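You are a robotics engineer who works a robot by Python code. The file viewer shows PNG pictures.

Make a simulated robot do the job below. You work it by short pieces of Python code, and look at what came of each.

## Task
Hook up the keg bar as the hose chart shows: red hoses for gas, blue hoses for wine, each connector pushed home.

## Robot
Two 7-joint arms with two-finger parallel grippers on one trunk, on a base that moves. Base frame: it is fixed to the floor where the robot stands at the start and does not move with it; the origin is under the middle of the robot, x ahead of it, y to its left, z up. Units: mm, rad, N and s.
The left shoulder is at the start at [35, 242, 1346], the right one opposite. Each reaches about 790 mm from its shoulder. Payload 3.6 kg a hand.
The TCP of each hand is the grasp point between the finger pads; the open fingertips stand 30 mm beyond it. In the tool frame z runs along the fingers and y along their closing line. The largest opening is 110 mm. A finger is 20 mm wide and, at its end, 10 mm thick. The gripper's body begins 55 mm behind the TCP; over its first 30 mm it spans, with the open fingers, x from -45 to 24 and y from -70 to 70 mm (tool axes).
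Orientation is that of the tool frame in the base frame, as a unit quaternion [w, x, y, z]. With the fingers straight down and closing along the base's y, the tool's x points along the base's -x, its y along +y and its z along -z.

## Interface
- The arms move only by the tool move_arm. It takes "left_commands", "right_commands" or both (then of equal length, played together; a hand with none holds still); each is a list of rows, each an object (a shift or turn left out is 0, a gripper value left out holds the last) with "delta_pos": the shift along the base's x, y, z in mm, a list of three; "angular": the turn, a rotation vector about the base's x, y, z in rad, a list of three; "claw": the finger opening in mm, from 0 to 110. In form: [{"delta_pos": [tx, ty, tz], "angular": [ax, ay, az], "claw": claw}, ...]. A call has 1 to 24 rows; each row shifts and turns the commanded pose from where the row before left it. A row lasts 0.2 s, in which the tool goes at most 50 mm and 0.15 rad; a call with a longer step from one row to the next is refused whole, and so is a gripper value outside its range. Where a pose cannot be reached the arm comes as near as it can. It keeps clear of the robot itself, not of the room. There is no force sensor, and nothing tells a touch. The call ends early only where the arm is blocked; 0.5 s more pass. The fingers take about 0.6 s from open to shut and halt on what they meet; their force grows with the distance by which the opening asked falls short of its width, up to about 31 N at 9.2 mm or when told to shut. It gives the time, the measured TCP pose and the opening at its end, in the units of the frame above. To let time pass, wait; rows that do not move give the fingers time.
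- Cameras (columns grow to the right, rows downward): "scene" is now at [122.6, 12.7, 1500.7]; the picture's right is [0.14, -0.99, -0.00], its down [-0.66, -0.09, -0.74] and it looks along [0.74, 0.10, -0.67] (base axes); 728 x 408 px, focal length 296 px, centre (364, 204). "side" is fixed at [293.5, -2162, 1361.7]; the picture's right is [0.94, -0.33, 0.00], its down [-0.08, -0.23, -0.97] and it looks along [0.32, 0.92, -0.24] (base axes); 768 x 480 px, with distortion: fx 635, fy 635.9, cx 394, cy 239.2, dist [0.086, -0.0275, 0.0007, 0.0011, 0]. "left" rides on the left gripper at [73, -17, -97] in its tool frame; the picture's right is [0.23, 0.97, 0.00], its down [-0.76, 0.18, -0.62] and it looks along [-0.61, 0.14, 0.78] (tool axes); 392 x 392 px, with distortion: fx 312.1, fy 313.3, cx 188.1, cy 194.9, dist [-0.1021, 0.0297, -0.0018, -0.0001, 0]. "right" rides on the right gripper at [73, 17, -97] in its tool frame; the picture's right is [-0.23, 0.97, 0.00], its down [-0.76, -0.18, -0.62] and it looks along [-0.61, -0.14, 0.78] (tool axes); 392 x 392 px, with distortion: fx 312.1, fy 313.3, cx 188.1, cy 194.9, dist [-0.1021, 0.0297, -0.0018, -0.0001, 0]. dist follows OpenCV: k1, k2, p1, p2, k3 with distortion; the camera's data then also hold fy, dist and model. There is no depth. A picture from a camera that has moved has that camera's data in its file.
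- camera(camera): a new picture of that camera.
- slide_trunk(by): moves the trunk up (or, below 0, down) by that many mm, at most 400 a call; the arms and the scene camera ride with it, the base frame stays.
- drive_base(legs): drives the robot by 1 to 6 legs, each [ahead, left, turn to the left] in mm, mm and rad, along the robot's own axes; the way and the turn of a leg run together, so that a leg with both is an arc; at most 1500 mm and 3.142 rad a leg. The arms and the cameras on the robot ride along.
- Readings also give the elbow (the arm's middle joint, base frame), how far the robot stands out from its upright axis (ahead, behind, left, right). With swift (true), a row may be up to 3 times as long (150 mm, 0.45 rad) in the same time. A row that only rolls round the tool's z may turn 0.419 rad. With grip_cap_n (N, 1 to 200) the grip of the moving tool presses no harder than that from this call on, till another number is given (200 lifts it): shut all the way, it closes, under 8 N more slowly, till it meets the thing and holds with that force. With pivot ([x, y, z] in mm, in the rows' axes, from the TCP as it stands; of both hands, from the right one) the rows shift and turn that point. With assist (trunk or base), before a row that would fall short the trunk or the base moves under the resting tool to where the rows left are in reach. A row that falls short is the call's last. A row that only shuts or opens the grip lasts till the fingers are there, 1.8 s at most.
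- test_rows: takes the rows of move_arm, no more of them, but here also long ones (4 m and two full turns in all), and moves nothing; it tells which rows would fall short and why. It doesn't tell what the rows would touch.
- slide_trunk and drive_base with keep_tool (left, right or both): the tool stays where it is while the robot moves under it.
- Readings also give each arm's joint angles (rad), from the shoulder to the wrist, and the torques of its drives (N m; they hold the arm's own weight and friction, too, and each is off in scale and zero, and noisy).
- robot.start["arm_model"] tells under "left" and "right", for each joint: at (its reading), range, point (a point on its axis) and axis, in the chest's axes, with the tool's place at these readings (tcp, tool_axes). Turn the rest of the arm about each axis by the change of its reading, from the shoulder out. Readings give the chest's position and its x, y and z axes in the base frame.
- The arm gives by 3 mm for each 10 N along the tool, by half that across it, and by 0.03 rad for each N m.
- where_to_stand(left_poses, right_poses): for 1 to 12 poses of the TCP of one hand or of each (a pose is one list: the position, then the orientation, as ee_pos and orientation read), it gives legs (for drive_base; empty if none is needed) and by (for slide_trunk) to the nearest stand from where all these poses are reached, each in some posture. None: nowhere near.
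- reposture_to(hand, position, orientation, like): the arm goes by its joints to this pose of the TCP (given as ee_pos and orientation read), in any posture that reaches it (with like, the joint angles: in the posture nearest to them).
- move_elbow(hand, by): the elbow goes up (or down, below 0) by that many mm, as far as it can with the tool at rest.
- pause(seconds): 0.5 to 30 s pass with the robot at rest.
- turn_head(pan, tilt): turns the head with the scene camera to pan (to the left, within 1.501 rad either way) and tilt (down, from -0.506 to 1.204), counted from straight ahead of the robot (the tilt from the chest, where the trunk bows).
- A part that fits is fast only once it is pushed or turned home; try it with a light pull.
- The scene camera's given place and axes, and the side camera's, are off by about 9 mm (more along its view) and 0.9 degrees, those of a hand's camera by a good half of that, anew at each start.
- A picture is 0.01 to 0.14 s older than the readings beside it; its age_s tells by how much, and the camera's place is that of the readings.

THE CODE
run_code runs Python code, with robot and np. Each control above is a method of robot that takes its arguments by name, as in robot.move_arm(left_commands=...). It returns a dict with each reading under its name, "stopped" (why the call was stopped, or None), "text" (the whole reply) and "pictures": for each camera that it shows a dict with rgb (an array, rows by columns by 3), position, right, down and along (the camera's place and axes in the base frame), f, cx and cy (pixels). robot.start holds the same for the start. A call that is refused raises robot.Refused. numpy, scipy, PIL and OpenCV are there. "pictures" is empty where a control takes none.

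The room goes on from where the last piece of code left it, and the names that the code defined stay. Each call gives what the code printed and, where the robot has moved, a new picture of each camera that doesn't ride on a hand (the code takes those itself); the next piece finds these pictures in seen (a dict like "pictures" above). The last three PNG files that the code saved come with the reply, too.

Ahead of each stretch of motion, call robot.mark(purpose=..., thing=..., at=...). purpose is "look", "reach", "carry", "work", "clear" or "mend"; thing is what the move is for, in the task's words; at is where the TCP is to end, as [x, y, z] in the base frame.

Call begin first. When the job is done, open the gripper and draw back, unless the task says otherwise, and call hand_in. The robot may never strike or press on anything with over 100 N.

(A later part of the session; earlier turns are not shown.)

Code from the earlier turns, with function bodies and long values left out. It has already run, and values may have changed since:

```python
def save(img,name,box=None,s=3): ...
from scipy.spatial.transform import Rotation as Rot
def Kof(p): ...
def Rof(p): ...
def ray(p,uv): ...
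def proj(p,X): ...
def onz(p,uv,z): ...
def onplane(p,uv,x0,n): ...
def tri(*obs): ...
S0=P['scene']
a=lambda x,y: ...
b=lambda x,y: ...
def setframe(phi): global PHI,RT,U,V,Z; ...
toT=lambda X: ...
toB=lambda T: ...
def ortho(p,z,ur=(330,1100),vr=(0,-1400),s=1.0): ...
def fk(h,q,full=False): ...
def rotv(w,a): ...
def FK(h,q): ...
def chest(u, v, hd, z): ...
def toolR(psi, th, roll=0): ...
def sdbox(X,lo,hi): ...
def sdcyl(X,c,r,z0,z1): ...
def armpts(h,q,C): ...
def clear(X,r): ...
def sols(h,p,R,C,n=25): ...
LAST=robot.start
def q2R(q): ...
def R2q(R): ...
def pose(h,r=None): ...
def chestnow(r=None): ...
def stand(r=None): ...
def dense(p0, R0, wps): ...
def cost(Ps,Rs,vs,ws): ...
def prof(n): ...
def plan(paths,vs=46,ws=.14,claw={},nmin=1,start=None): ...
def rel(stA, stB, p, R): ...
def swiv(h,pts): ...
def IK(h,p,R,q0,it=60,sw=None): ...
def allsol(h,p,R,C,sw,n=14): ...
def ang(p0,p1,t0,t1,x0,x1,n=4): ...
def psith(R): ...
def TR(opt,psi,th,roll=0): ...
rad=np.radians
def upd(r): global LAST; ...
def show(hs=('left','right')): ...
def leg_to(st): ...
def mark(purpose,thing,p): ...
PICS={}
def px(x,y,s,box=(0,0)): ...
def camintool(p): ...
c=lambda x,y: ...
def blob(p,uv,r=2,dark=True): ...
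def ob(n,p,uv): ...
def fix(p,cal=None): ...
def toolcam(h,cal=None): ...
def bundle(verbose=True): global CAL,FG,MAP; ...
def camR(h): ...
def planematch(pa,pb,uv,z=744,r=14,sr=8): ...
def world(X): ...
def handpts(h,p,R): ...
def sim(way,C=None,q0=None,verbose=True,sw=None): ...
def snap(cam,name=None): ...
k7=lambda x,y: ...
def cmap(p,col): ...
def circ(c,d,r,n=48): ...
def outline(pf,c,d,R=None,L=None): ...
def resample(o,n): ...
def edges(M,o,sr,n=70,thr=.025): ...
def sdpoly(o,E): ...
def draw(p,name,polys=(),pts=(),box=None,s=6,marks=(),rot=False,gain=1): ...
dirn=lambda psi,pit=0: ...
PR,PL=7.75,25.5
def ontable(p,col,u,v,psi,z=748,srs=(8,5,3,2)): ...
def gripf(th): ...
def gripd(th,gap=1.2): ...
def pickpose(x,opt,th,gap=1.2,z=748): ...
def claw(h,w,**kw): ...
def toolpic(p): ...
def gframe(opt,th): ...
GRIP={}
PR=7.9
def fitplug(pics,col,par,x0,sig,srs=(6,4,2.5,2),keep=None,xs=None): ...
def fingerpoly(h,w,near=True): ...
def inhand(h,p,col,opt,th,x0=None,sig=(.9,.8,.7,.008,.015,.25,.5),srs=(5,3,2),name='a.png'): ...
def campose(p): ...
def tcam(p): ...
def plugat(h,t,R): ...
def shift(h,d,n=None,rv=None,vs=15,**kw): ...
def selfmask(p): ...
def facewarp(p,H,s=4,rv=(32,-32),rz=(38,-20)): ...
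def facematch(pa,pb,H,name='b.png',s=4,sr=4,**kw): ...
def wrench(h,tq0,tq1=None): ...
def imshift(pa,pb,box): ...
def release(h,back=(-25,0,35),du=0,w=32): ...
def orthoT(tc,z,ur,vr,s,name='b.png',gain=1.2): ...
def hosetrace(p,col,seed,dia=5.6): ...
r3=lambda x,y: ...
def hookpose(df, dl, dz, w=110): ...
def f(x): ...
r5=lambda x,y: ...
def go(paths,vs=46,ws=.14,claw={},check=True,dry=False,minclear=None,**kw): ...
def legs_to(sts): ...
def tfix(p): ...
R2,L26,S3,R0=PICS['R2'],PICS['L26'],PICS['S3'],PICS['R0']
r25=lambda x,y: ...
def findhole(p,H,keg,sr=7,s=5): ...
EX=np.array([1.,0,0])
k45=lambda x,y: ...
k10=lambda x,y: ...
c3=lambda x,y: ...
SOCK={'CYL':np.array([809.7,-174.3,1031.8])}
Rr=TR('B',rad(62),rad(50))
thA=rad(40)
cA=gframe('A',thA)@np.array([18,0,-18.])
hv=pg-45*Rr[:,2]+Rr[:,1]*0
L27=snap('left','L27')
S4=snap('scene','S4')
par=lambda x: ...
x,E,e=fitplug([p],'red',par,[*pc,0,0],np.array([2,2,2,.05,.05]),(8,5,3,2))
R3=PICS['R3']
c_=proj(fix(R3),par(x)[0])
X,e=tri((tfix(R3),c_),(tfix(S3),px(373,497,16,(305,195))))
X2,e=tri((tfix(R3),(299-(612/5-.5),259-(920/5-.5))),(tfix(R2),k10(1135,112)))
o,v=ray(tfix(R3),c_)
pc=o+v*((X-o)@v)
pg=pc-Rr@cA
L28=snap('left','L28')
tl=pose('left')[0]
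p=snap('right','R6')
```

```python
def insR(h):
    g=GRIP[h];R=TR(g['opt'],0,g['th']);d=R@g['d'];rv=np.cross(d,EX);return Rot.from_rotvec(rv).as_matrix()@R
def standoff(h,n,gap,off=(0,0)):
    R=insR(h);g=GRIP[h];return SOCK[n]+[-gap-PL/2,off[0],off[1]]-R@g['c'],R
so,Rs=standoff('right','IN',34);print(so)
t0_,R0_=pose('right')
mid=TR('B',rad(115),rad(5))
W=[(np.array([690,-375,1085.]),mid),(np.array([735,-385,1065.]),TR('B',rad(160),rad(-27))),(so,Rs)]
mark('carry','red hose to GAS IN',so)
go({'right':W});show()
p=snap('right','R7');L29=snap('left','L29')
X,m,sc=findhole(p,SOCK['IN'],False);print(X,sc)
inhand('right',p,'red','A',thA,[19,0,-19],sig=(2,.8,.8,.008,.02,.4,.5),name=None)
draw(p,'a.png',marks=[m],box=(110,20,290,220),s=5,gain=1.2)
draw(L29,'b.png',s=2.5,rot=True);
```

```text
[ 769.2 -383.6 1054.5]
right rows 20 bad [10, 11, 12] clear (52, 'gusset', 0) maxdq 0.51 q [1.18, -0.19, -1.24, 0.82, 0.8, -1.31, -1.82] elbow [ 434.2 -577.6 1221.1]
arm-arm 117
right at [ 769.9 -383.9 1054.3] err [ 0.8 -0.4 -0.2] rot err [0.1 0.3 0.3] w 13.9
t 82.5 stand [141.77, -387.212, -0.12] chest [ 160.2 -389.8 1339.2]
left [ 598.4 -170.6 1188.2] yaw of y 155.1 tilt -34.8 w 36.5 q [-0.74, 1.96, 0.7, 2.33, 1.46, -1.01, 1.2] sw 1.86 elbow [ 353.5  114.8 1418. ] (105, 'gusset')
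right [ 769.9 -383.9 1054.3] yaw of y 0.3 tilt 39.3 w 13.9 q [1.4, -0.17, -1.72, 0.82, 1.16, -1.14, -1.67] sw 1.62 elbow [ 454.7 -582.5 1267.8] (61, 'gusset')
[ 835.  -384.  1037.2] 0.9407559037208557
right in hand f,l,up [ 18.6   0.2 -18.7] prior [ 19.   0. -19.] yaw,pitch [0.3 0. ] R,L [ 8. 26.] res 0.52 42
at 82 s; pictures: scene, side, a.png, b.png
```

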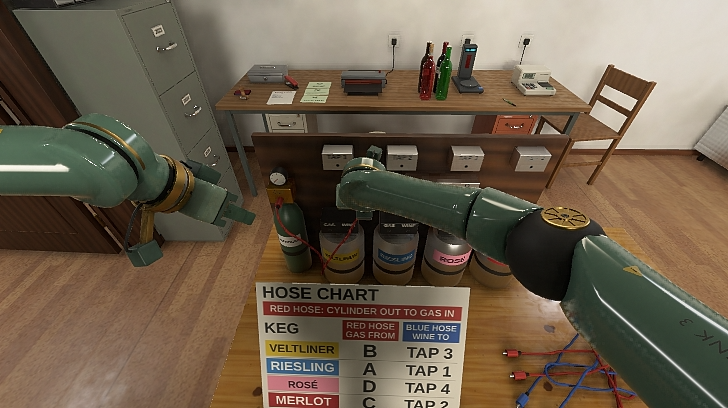

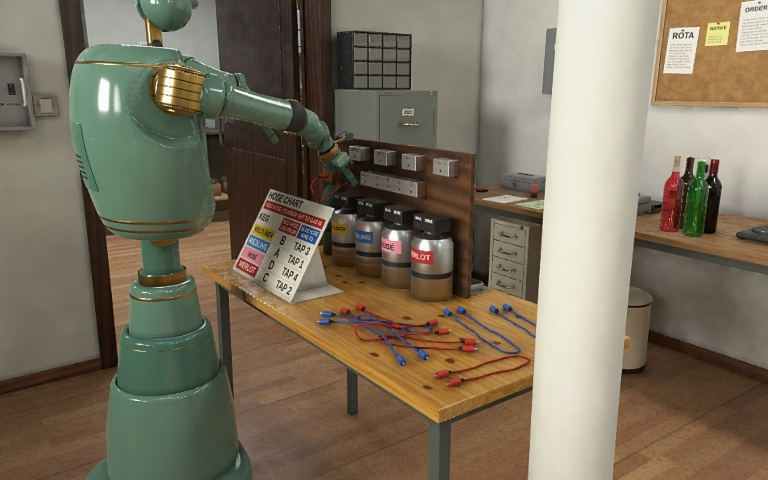

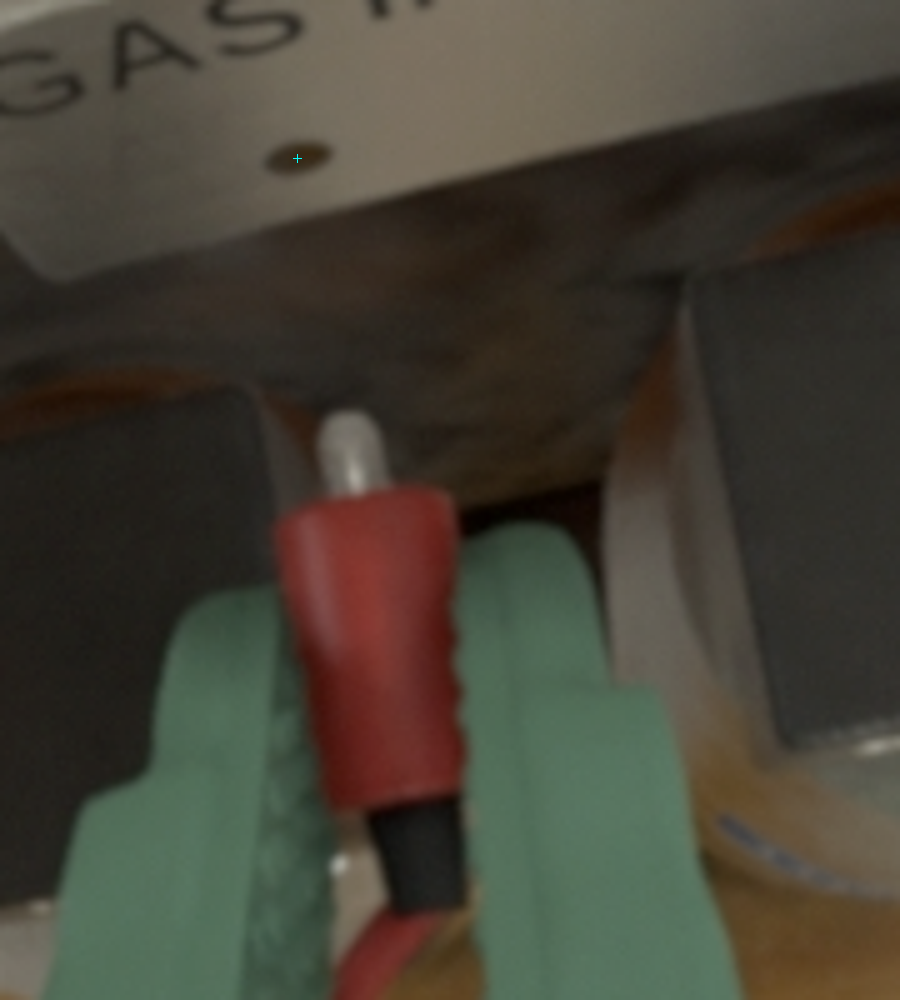

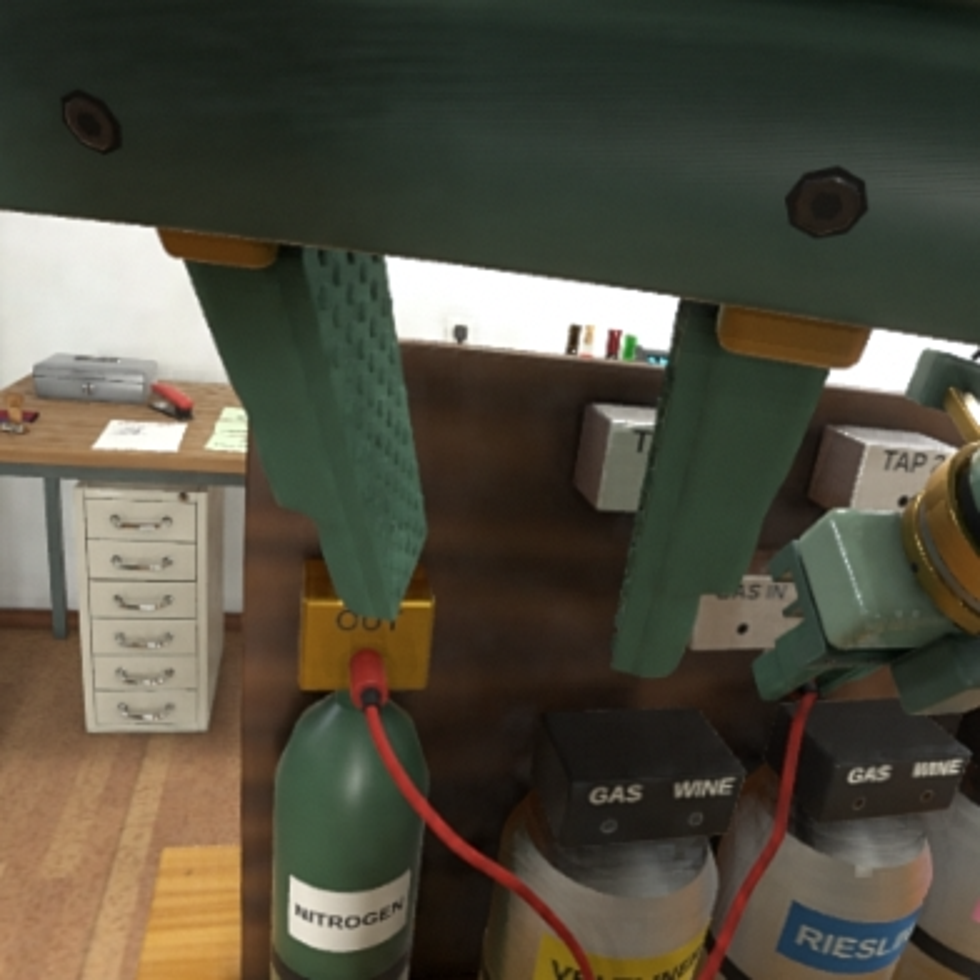

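```python
def aim(h,p,n,sr=6,verbose=True):
    g=GRIP[h];S=SOCK[n];X,m,sc=findhole(p,S,n[0] in 'GW',sr);f,d=plugat(h,*campose(p));o,v=ray(tcam(p),m)
    # place along the ray that best fits the map in depth and height
    w=np.array([1/1.2**2,0,1/1.0**2]);t=((S-o)*v*w).sum()/(v*v*w).sum();H=o+v*t
    if verbose: print(n,'hole',H,'map',S,'score %.2f'%sc,'plug face',f,'dir',d.round(3).tolist(),'delta',H-f)
    return H,H-f,m,sc
GRIP['right']['c']=gframe('A',thA)@np.array([18.8,.3,-19.])
H,dl,m,sc=aim('right',p,'IN')
mark('work','red hose into GAS IN',pose('right')[0]+dl)
shift('right',dl-[15,0,0],vs=12)
p=snap('right','R8');H,dl,m,sc=aim('right',p,'IN')
f,d=plugat('right',*campose(p))
draw(p,'a.png',[proj(tcam(p),np.array([f,f+d*dl[0]]))],marks=[m],box=(140,60,240,170),s=9,gain=1.2);
```

```text
IN hole [ 835.8 -383.8 1035.6] map [ 835.  -382.9 1035.3] score 0.94 plug face [ 801.3 -383.6 1035.5] dir [1.0, 0.011, -0.013] delta [34.5 -0.2  0.1]
right asked [19.5 -0.2  0.1] moved [21.1 -0.3  1.1] at [ 791.  -384.2 1055.4] w 13.9
IN hole [ 836.3 -383.3 1035.6] map [ 835.  -382.9 1035.3] score 0.80 plug face [ 822.  -383.1 1036.8] dir [1.0, 0.008, -0.014] delta [14.3 -0.2 -1.2]
at 84 s; pictures: scene, side, a.png
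```

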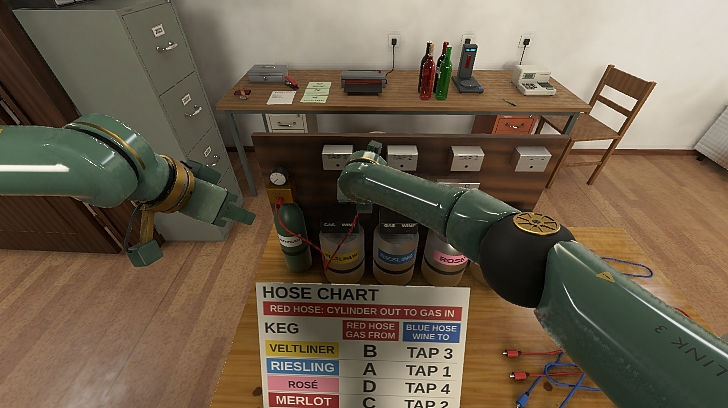

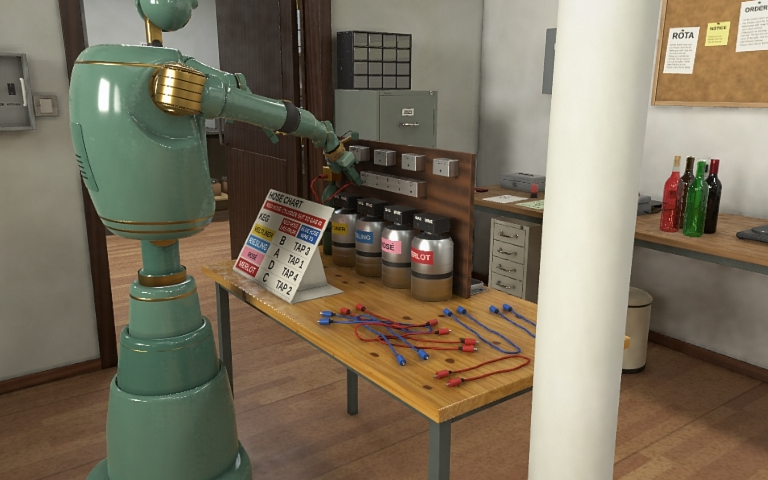

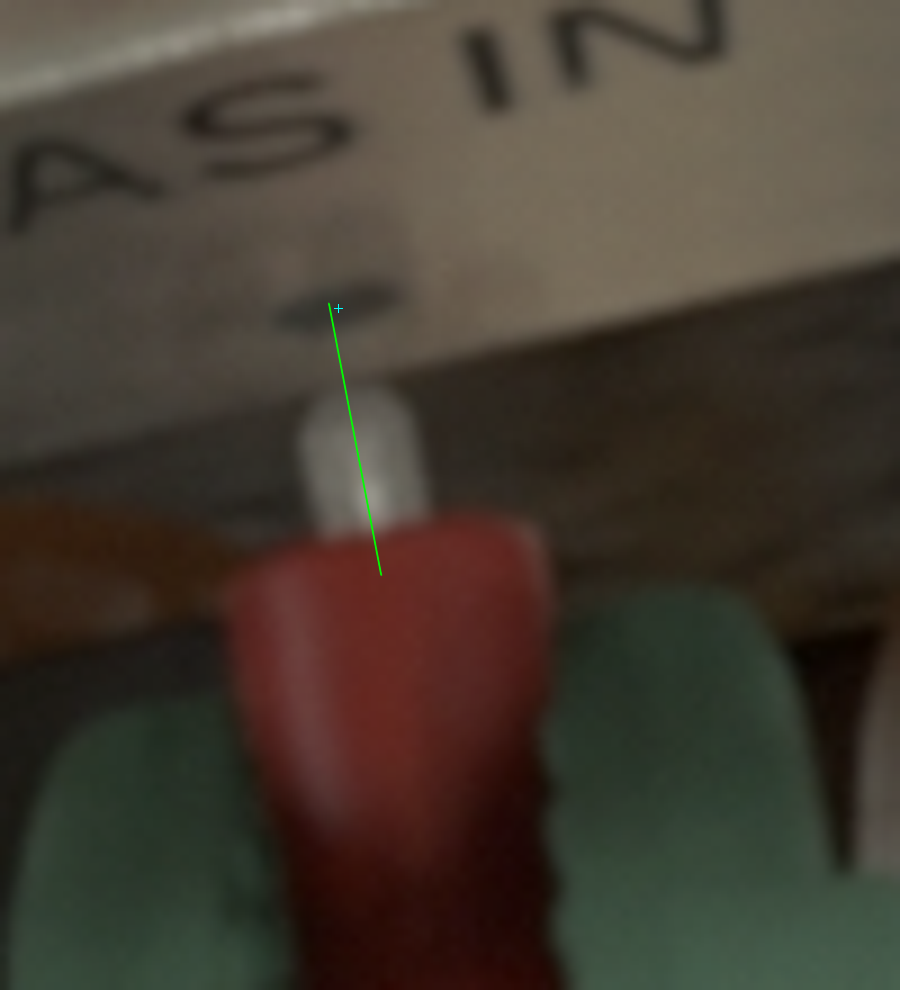

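```python
def push(h,dl,over=8,first=3.5):
    global TQ0,T0
    TQ0=np.array(LAST[h+'_joint torques']);T0=pose(h)[0];rest=dl[0]+over-first;n=max(3,int(np.ceil(rest/4.5)))
    rows=[{'delta_pos':toB([first,dl[1],dl[2]]).tolist()}]+[{'delta_pos':toB([rest/n,0,0]).tolist()}]*n
    upd(robot.move_arm(**{h+'_commands':rows}));print(h,'asked %.1f'%(dl[0]+over),'moved',pose(h)[0]-T0,'force',wrench(h,TQ0)[0],'w',LAST[h+'_gripper_width'])
push('right',np.array([14.3,-.2,-.6]))
p=snap('right','R9');f,d=plugat('right',*campose(p));print(f,d.round(3).tolist(),H-f)
inhand('right',p,'red','A',thA,[19,0,-19],sig=(2,.8,.8,.008,.02,.4,.5),name=None)
draw(p,'a.png',marks=[proj(tcam(p),H)],box=(140,60,240,170),s=9,gain=1.4);
draw(snap('left'),'b.png',box=(30,80,150,200),s=7,rot=True,gain=1.2);
```

```text
right asked 22.3 moved [ 9.2  1.6 -2. ] force [9.9 1.2 1.4] w 13.9
[ 831.1 -382.6 1034.5] [1.0, 0.006, -0.019] [ 5.3 -0.7  1.2]
right in hand f,l,up [ 18.4   0.3 -18.7] prior [ 19.   0. -19.] yaw,pitch [ 0.1 -0.4] R,L [ 7.6 26.2] res 0.37 45
at 85 s; pictures: scene, side, a.png, b.png
```

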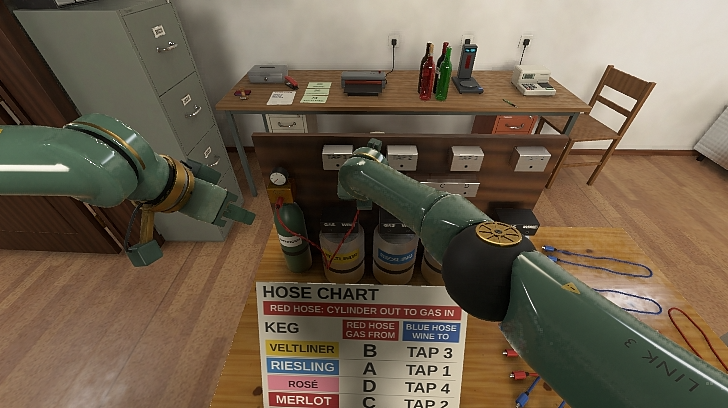

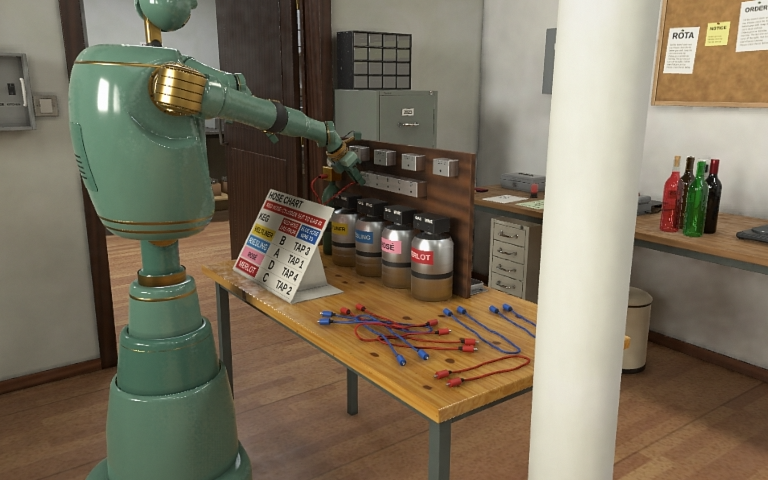

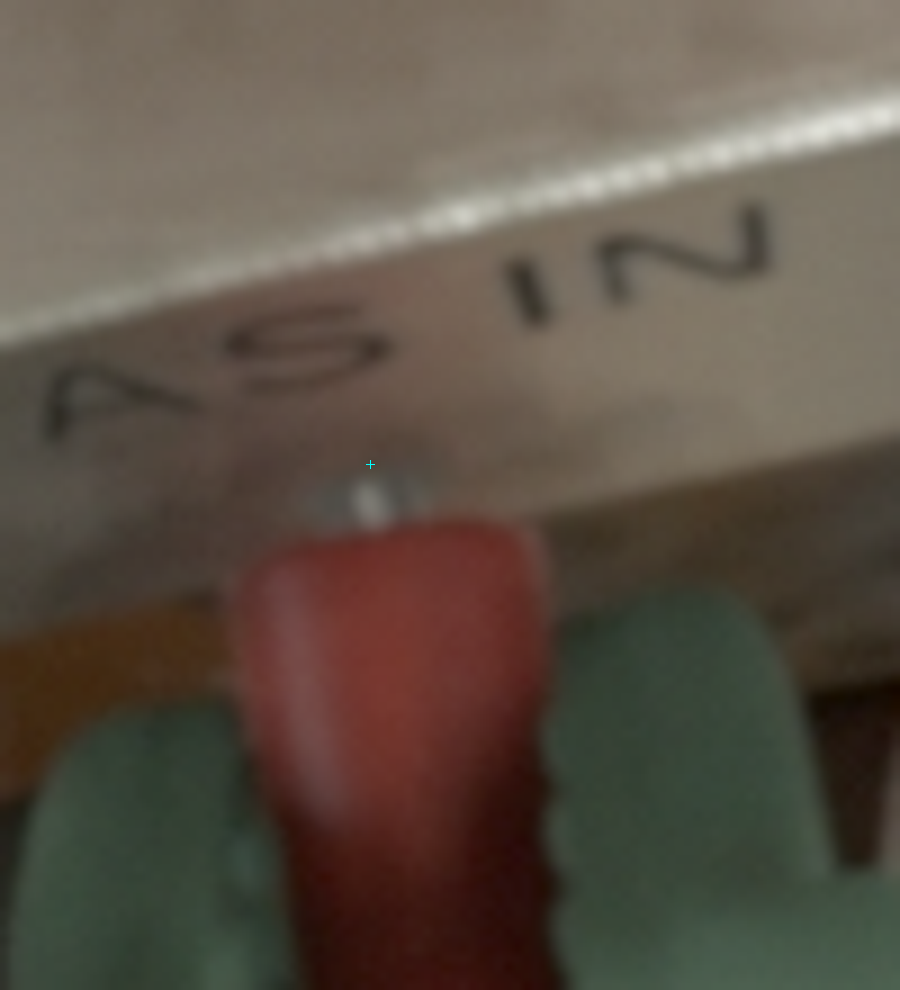

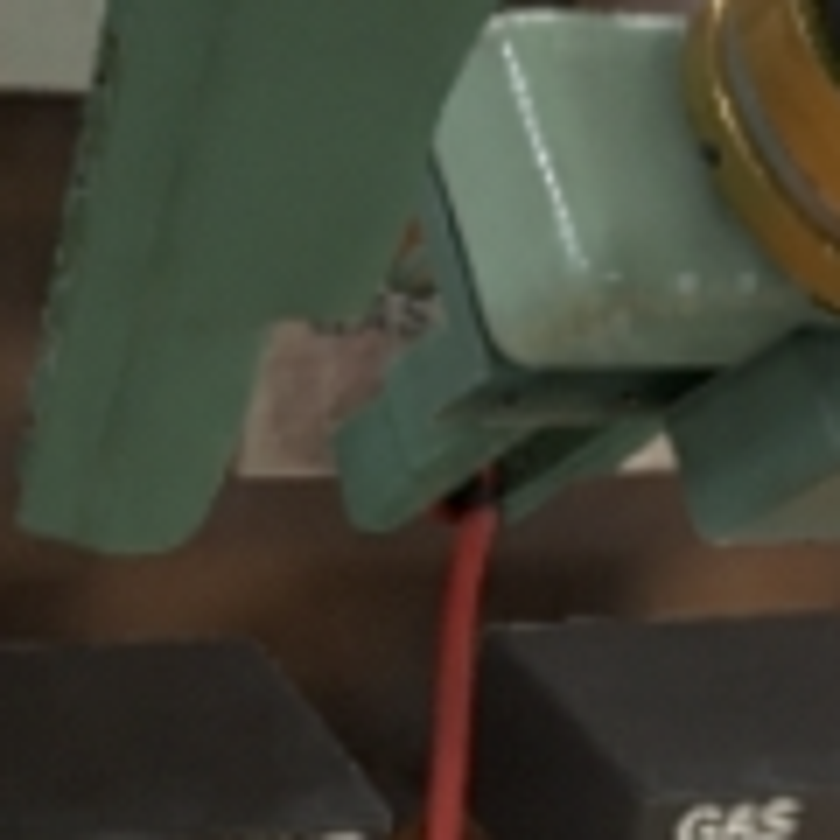

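```python
print(LAST['text']);show(['right'])
print(robot.test_rows(right_commands=[{'delta_pos':toB([5,0,0]).tolist()}]*3)['text'])
print(TQ0)
```

```text
time: 85.3
left_ee_pos: [620.2, 18.0, 1189.5]
left_orientation: [0.298, 0.061, 0.952, -0.019]
left_gripper_width: 36.5
left_joint angles: [-0.74, 1.963, 0.7, 2.325, 1.463, -1.011, 1.204]
left_joint torques: [6.72, 7.96, 6.01, -0.68, -0.05, 0.53, 0.04]
left_elbow: [302.0, 216.6, 1418.0]
right_ee_pos: [878.6, -122.0, 1053.4]
right_orientation: [-0.052, 0.932, 0.144, 0.329]
right_gripper_width: 13.9
right_joint angles: [1.358, -0.41, -1.642, 0.269, 1.243, -0.953, -2.073]
right_joint torques: [20.46, -1.34, 1.72, -0.62, -1.47, 1.21, -0.09]
right_elbow: [563.8, -357.8, 1267.7]
right hand out of reach, approached as far as the arm can: row 5 (row 5: joint 2 at its end (1 is at the shoulder); short by 6.0 mm and 0.0 rad)
right joints allow a turn about the tool's z of: [5.061, -0.873]
trunk travel left (down, up): [-452.0, 311.0]
robot x, y, heading: [252.4, -326.0, 0.188]
stands out: [681.0, 319.0, 597.0, 312.0]
chest position: [267.3, -323.3, 1339.5]
chest axes: [[0.9813, 0.1871, -0.0447], [-0.1873, 0.9823, -0.0001], [0.0439, 0.0084, 0.999]]
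head pan, tilt: [0.138, 0.733]
t 85.3 stand [141.675, -387.182, -0.12] chest [ 156.7 -389.1 1339.5]
right [ 800.3 -382.6 1053.4] yaw of y -0.0 tilt 38.9 w 13.9 q [1.36, -0.41, -1.64, 0.27, 1.24, -0.95, -2.07] sw 1.53 elbow [ 428.8 -511.9 1267.7] (37, 'taps')
right hand would fall short: row 1, 2, 3 (row 1: joint 2 at its end (1 is at the shoulder); short by 4.0 mm and 0.0 rad; the last pose is in reach with the trunk moved by -50.0 mm; with assist the robot looks for a place from which the rows are in reach)
[16.8 -1.5  3.8  0.7 -0.6  0.2 -0.1]
at 85 s; pictures: scene, side
```

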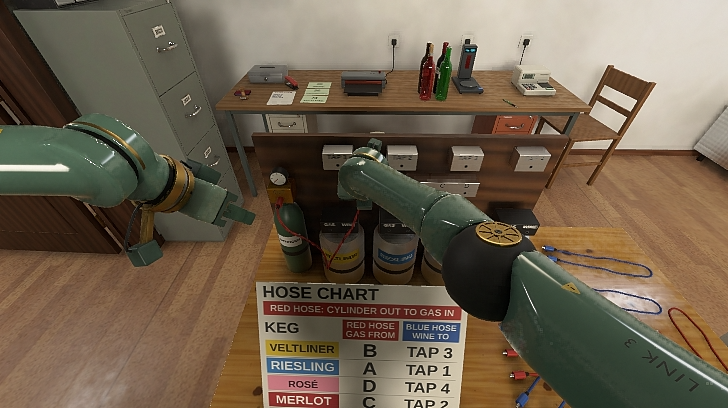

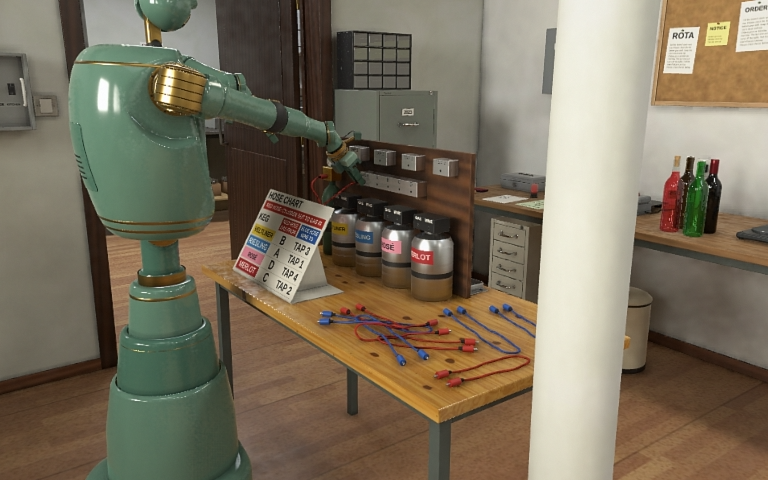

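```python
def upd(r):
    global LAST
    LAST=r
    if r.get('stopped'): print('STOPPED:',r['stopped'])
    for l in r['text'].split('\n'):
        if 'out of reach' in l or 'blocked' in l or 'short' in l or 'bump' in l: print('NOTE:',l)
    return r
mark('mend','red hose at GAS IN',pose('right')[0]-[14,0,0])
shift('right',[-17,0,0],n=3)
upd(robot.slide_trunk(by=-90,keep_tool='right'));show()
p=snap('right','R10');inhand('right',p,'red','A',thA,[18.6,0,-19],sig=(2,.8,.5,.008,.02,.4,.5),name=None);H,dl,m,sc=aim('right',p,'IN')
print(robot.test_rows(right_commands=[{'delta_pos':toB([10,0,0]).tolist()}]*4)['text'])
draw(p,'a.png',marks=[m],box=(140,60,240,170),s=9,gain=1.2);
```

```text
right asked [-17.   0.   0.] moved [-13.   -1.2   0.6] at [ 787.3 -383.9 1054. ] w 13.9
t 88.3 stand [141.77, -387.212, -0.12] chest [ 177.9 -391.3 1248.7]
left [ 598.4 -171.4 1100.6] yaw of y 155.1 tilt -34.8 w 36.5 q [-0.34, 2.22, 0.24, 2.39, 1.31, -0.67, 1.33] sw 2.18 elbow [ 360.2   75.6 1412.6] (76, 'gusset')
right [ 785.5 -384.4 1056.5] yaw of y 0.1 tilt 39.5 w 13.9 q [1.55, -0.11, -1.53, 0.98, 1.24, -1.4, -1.65] sw 1.53 elbow [ 480.  -606.2 1215.2] (49, 'taps')
right in hand f,l,up [ 18.5   0.4 -18.9] prior [ 18.6   0.  -19. ] yaw,pitch [ 0.2 -0.2] R,L [ 7.7 26. ] res 0.49 40
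IN hole [ 834.8 -383.2 1035.2] map [ 835.  -382.9 1035.3] score 0.82 plug face [ 816.8 -384.1 1037.2] dir [1.0, 0.006, -0.012] delta [18.   0.9 -1.9]
every row is in reach
at 88 s; pictures: scene, side, a.png
```

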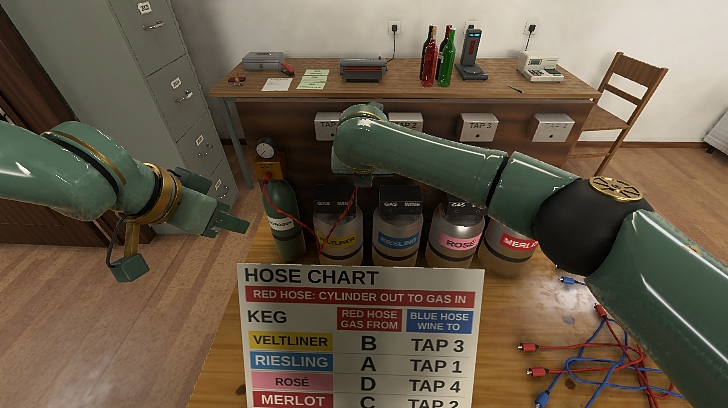

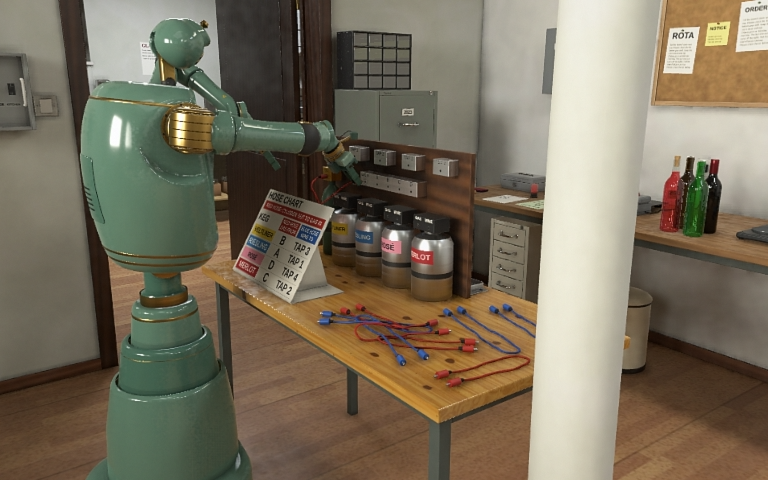

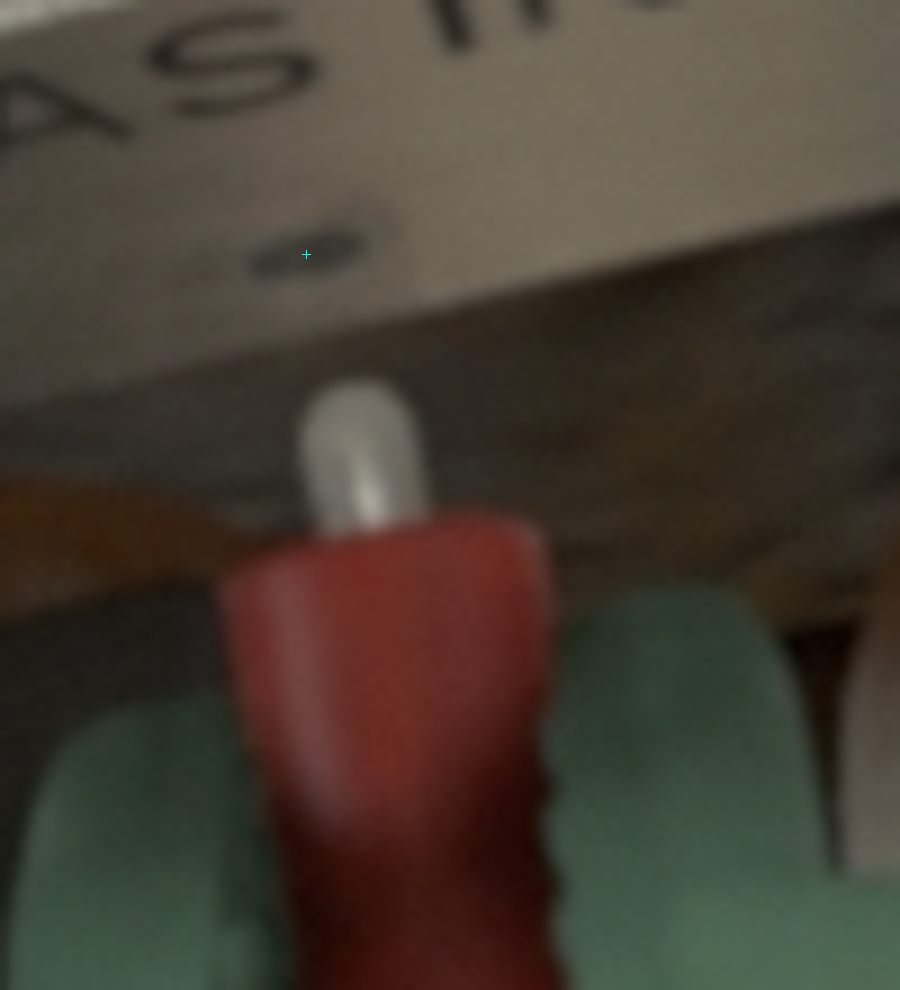

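```python
mark('work','red hose into GAS IN',pose('right')[0]+dl)
push('right',np.array([18,.9,-2.1]),first=5)
p=snap('right','R11');f,d=plugat('right',*campose(p));print(f,d.round(3).tolist(),H-f)
inhand('right',p,'red','A',thA,[18.6,0,-19],sig=(2,.8,.5,.008,.02,.4,.5),name=None)
draw(p,'a.png',marks=[proj(tcam(p),H)],box=(140,60,240,170),s=9,gain=1.4);
```

```text
right asked 26.0 moved [20.4  1.1 -2.2] force [21.7  4.7  2.2] w 13.9
[ 837.  -382.8 1034.8] [1.0, 0.004, -0.026] [-2.2 -0.4  0.4]
right in hand f,l,up [ 18.8   0.4 -19. ] prior [ 18.6   0.  -19. ] yaw,pitch [ 0.1 -0.1] R,L [ 7.6 25.5] res 0.35 42
at 90 s; pictures: scene, side, a.png
```

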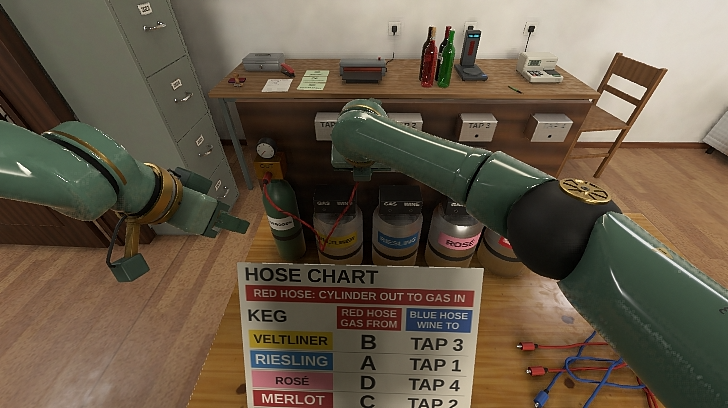

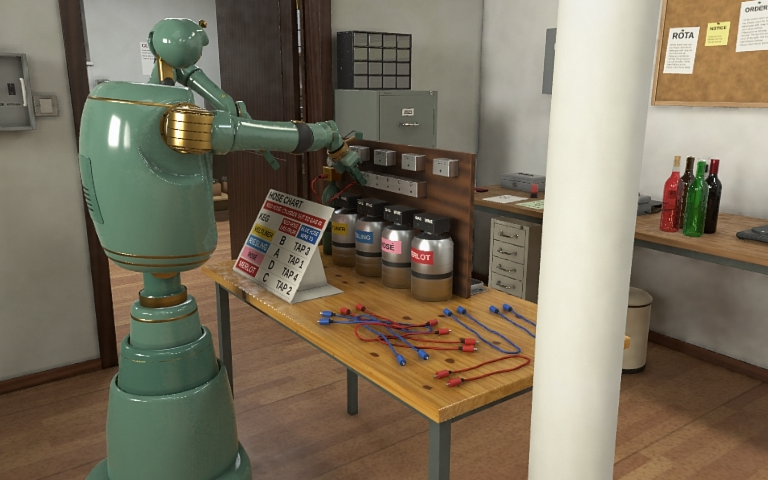

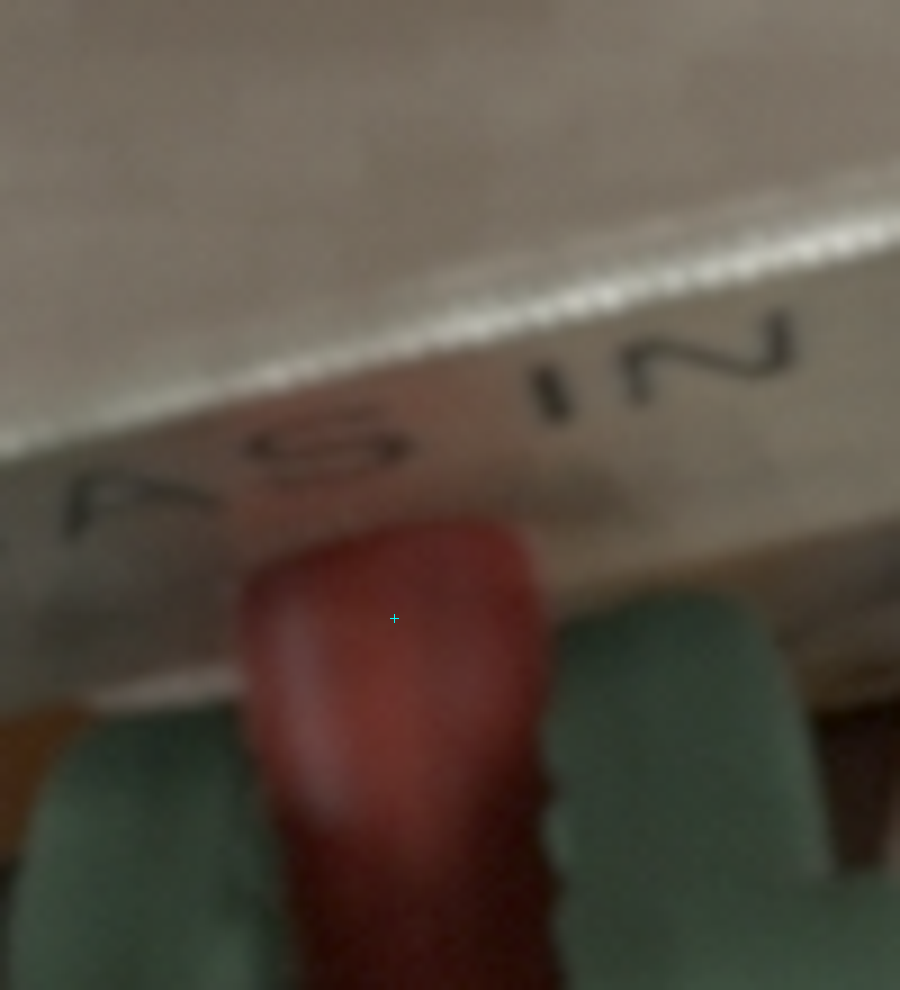

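```python
def tug(h,back=9.5):
    p0=pose(h)[0];upd(robot.move_arm(**{h+'_commands':[{'delta_pos':toB([-back/2,0,0]).tolist()}]*2}));print(h,'tug: moved',pose(h)[0]-p0,'force',wrench(h,TQ0)[0])
tug('right',9.5)
p=snap('right','R12');f,d=plugat('right',*campose(p));print(f)
draw(p,'a.png',box=(140,60,240,170),s=7,gain=1.4)
print(imshift(PICS['R11'],p,(150,95,215,115)))
```

```text
right tug: moved [-1.   0.3 -0.9] force [-2.1  1.7 -0.7]
[ 835.9 -383.1 1034.7]
[-0.72, -1.27, 0.98]
at 91 s; pictures: scene, side, a.png
```

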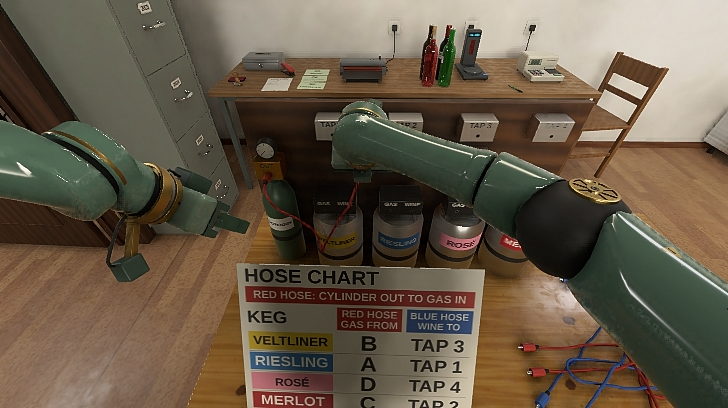

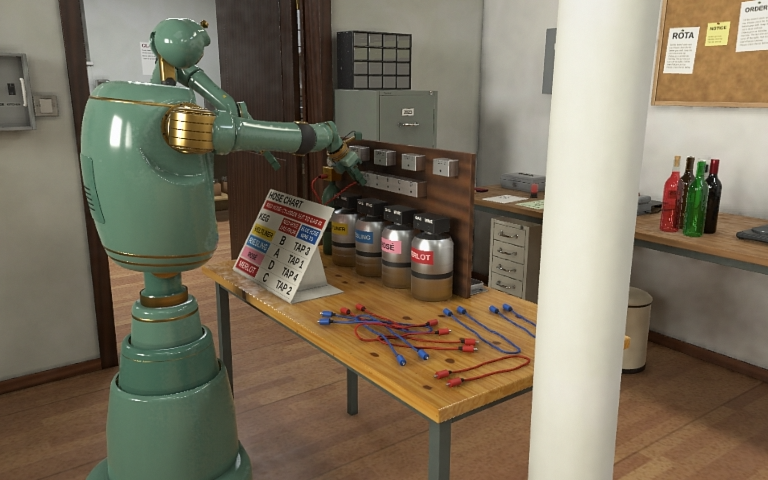

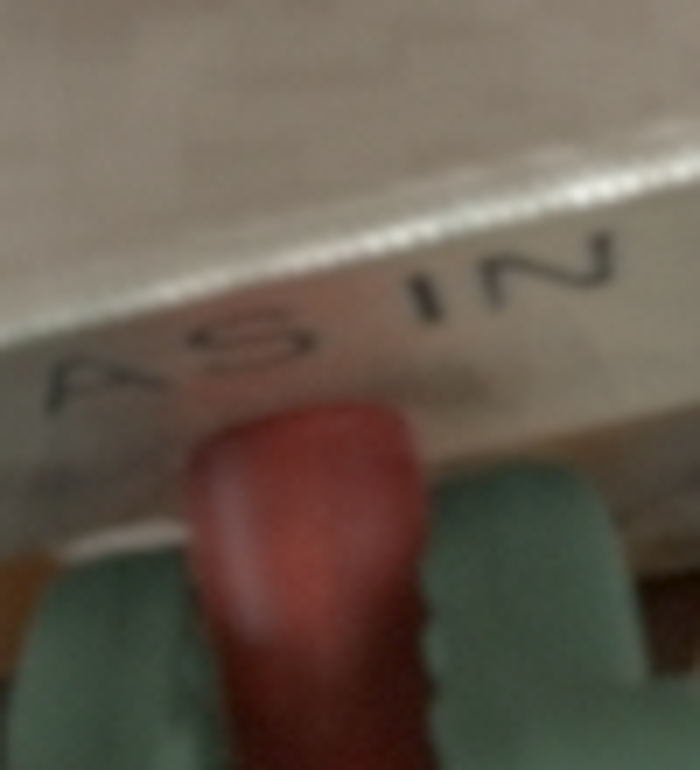

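```python
t=pose('right')[0]
mark('clear','red hose at GAS IN',[640,-600,1130])
release('right',w=32)
go({'right':[(t+[-22,0,25],pose('right')[1]),([720,-430,1120],TR('A',0,rad(40))),([630,-560,1130],TR('A',0,rad(35)))]});show()
upd(robot.turn_head(pan=-0.75,tilt=0.85))
S5=snap('scene','S5');D1=snap('side','D1')
orthoT(tfix(S5),745,(400,700),(-690,-1290),2.6,'a.png');orthoT(tfix(D1),745,(400,700),(-690,-1290),2.6,'b.png');orthoT(tfix(S0),745,(400,700),(-690,-1290),2.6,'c.png');
```

```text
right open 32.1 [ 802.8 -381.  1052.8]
right rows 7 bad [] clear (36, 'taps', 0) maxdq 0.29 q [1.65, 0.64, -1.42, 2.05, 1.62, -1.85, -1.29] elbow [ 415.5 -826.7 1245.9]
arm-arm 153
right at [ 629.4 -564.1 1129.9] err [-0.6 -4.1 -0.1] rot err [0.5 0.  0.5] w 32.1
t 93.1 stand [141.77, -387.212, -0.12] chest [ 178.4 -391.  1247.7]
left [ 598.7 -171.3 1099.4] yaw of y 155.1 tilt -34.9 w 36.5 q [-0.33, 2.22, 0.24, 2.39, 1.31, -0.67, 1.32] sw 2.18 elbow [ 360.7   75.  1409. ] (75, 'gusset')
right [ 629.4 -564.1 1129.9] yaw of y 0.5 tilt 35.0 w 32.1 q [1.7, 0.66, -1.48, 2.05, 1.62, -1.78, -1.31] sw 1.56 elbow [ 412.  -832.2 1258. ] (75, 'gusset')
at 95 s; pictures: scene, side, a.png, b.png, c.png
```

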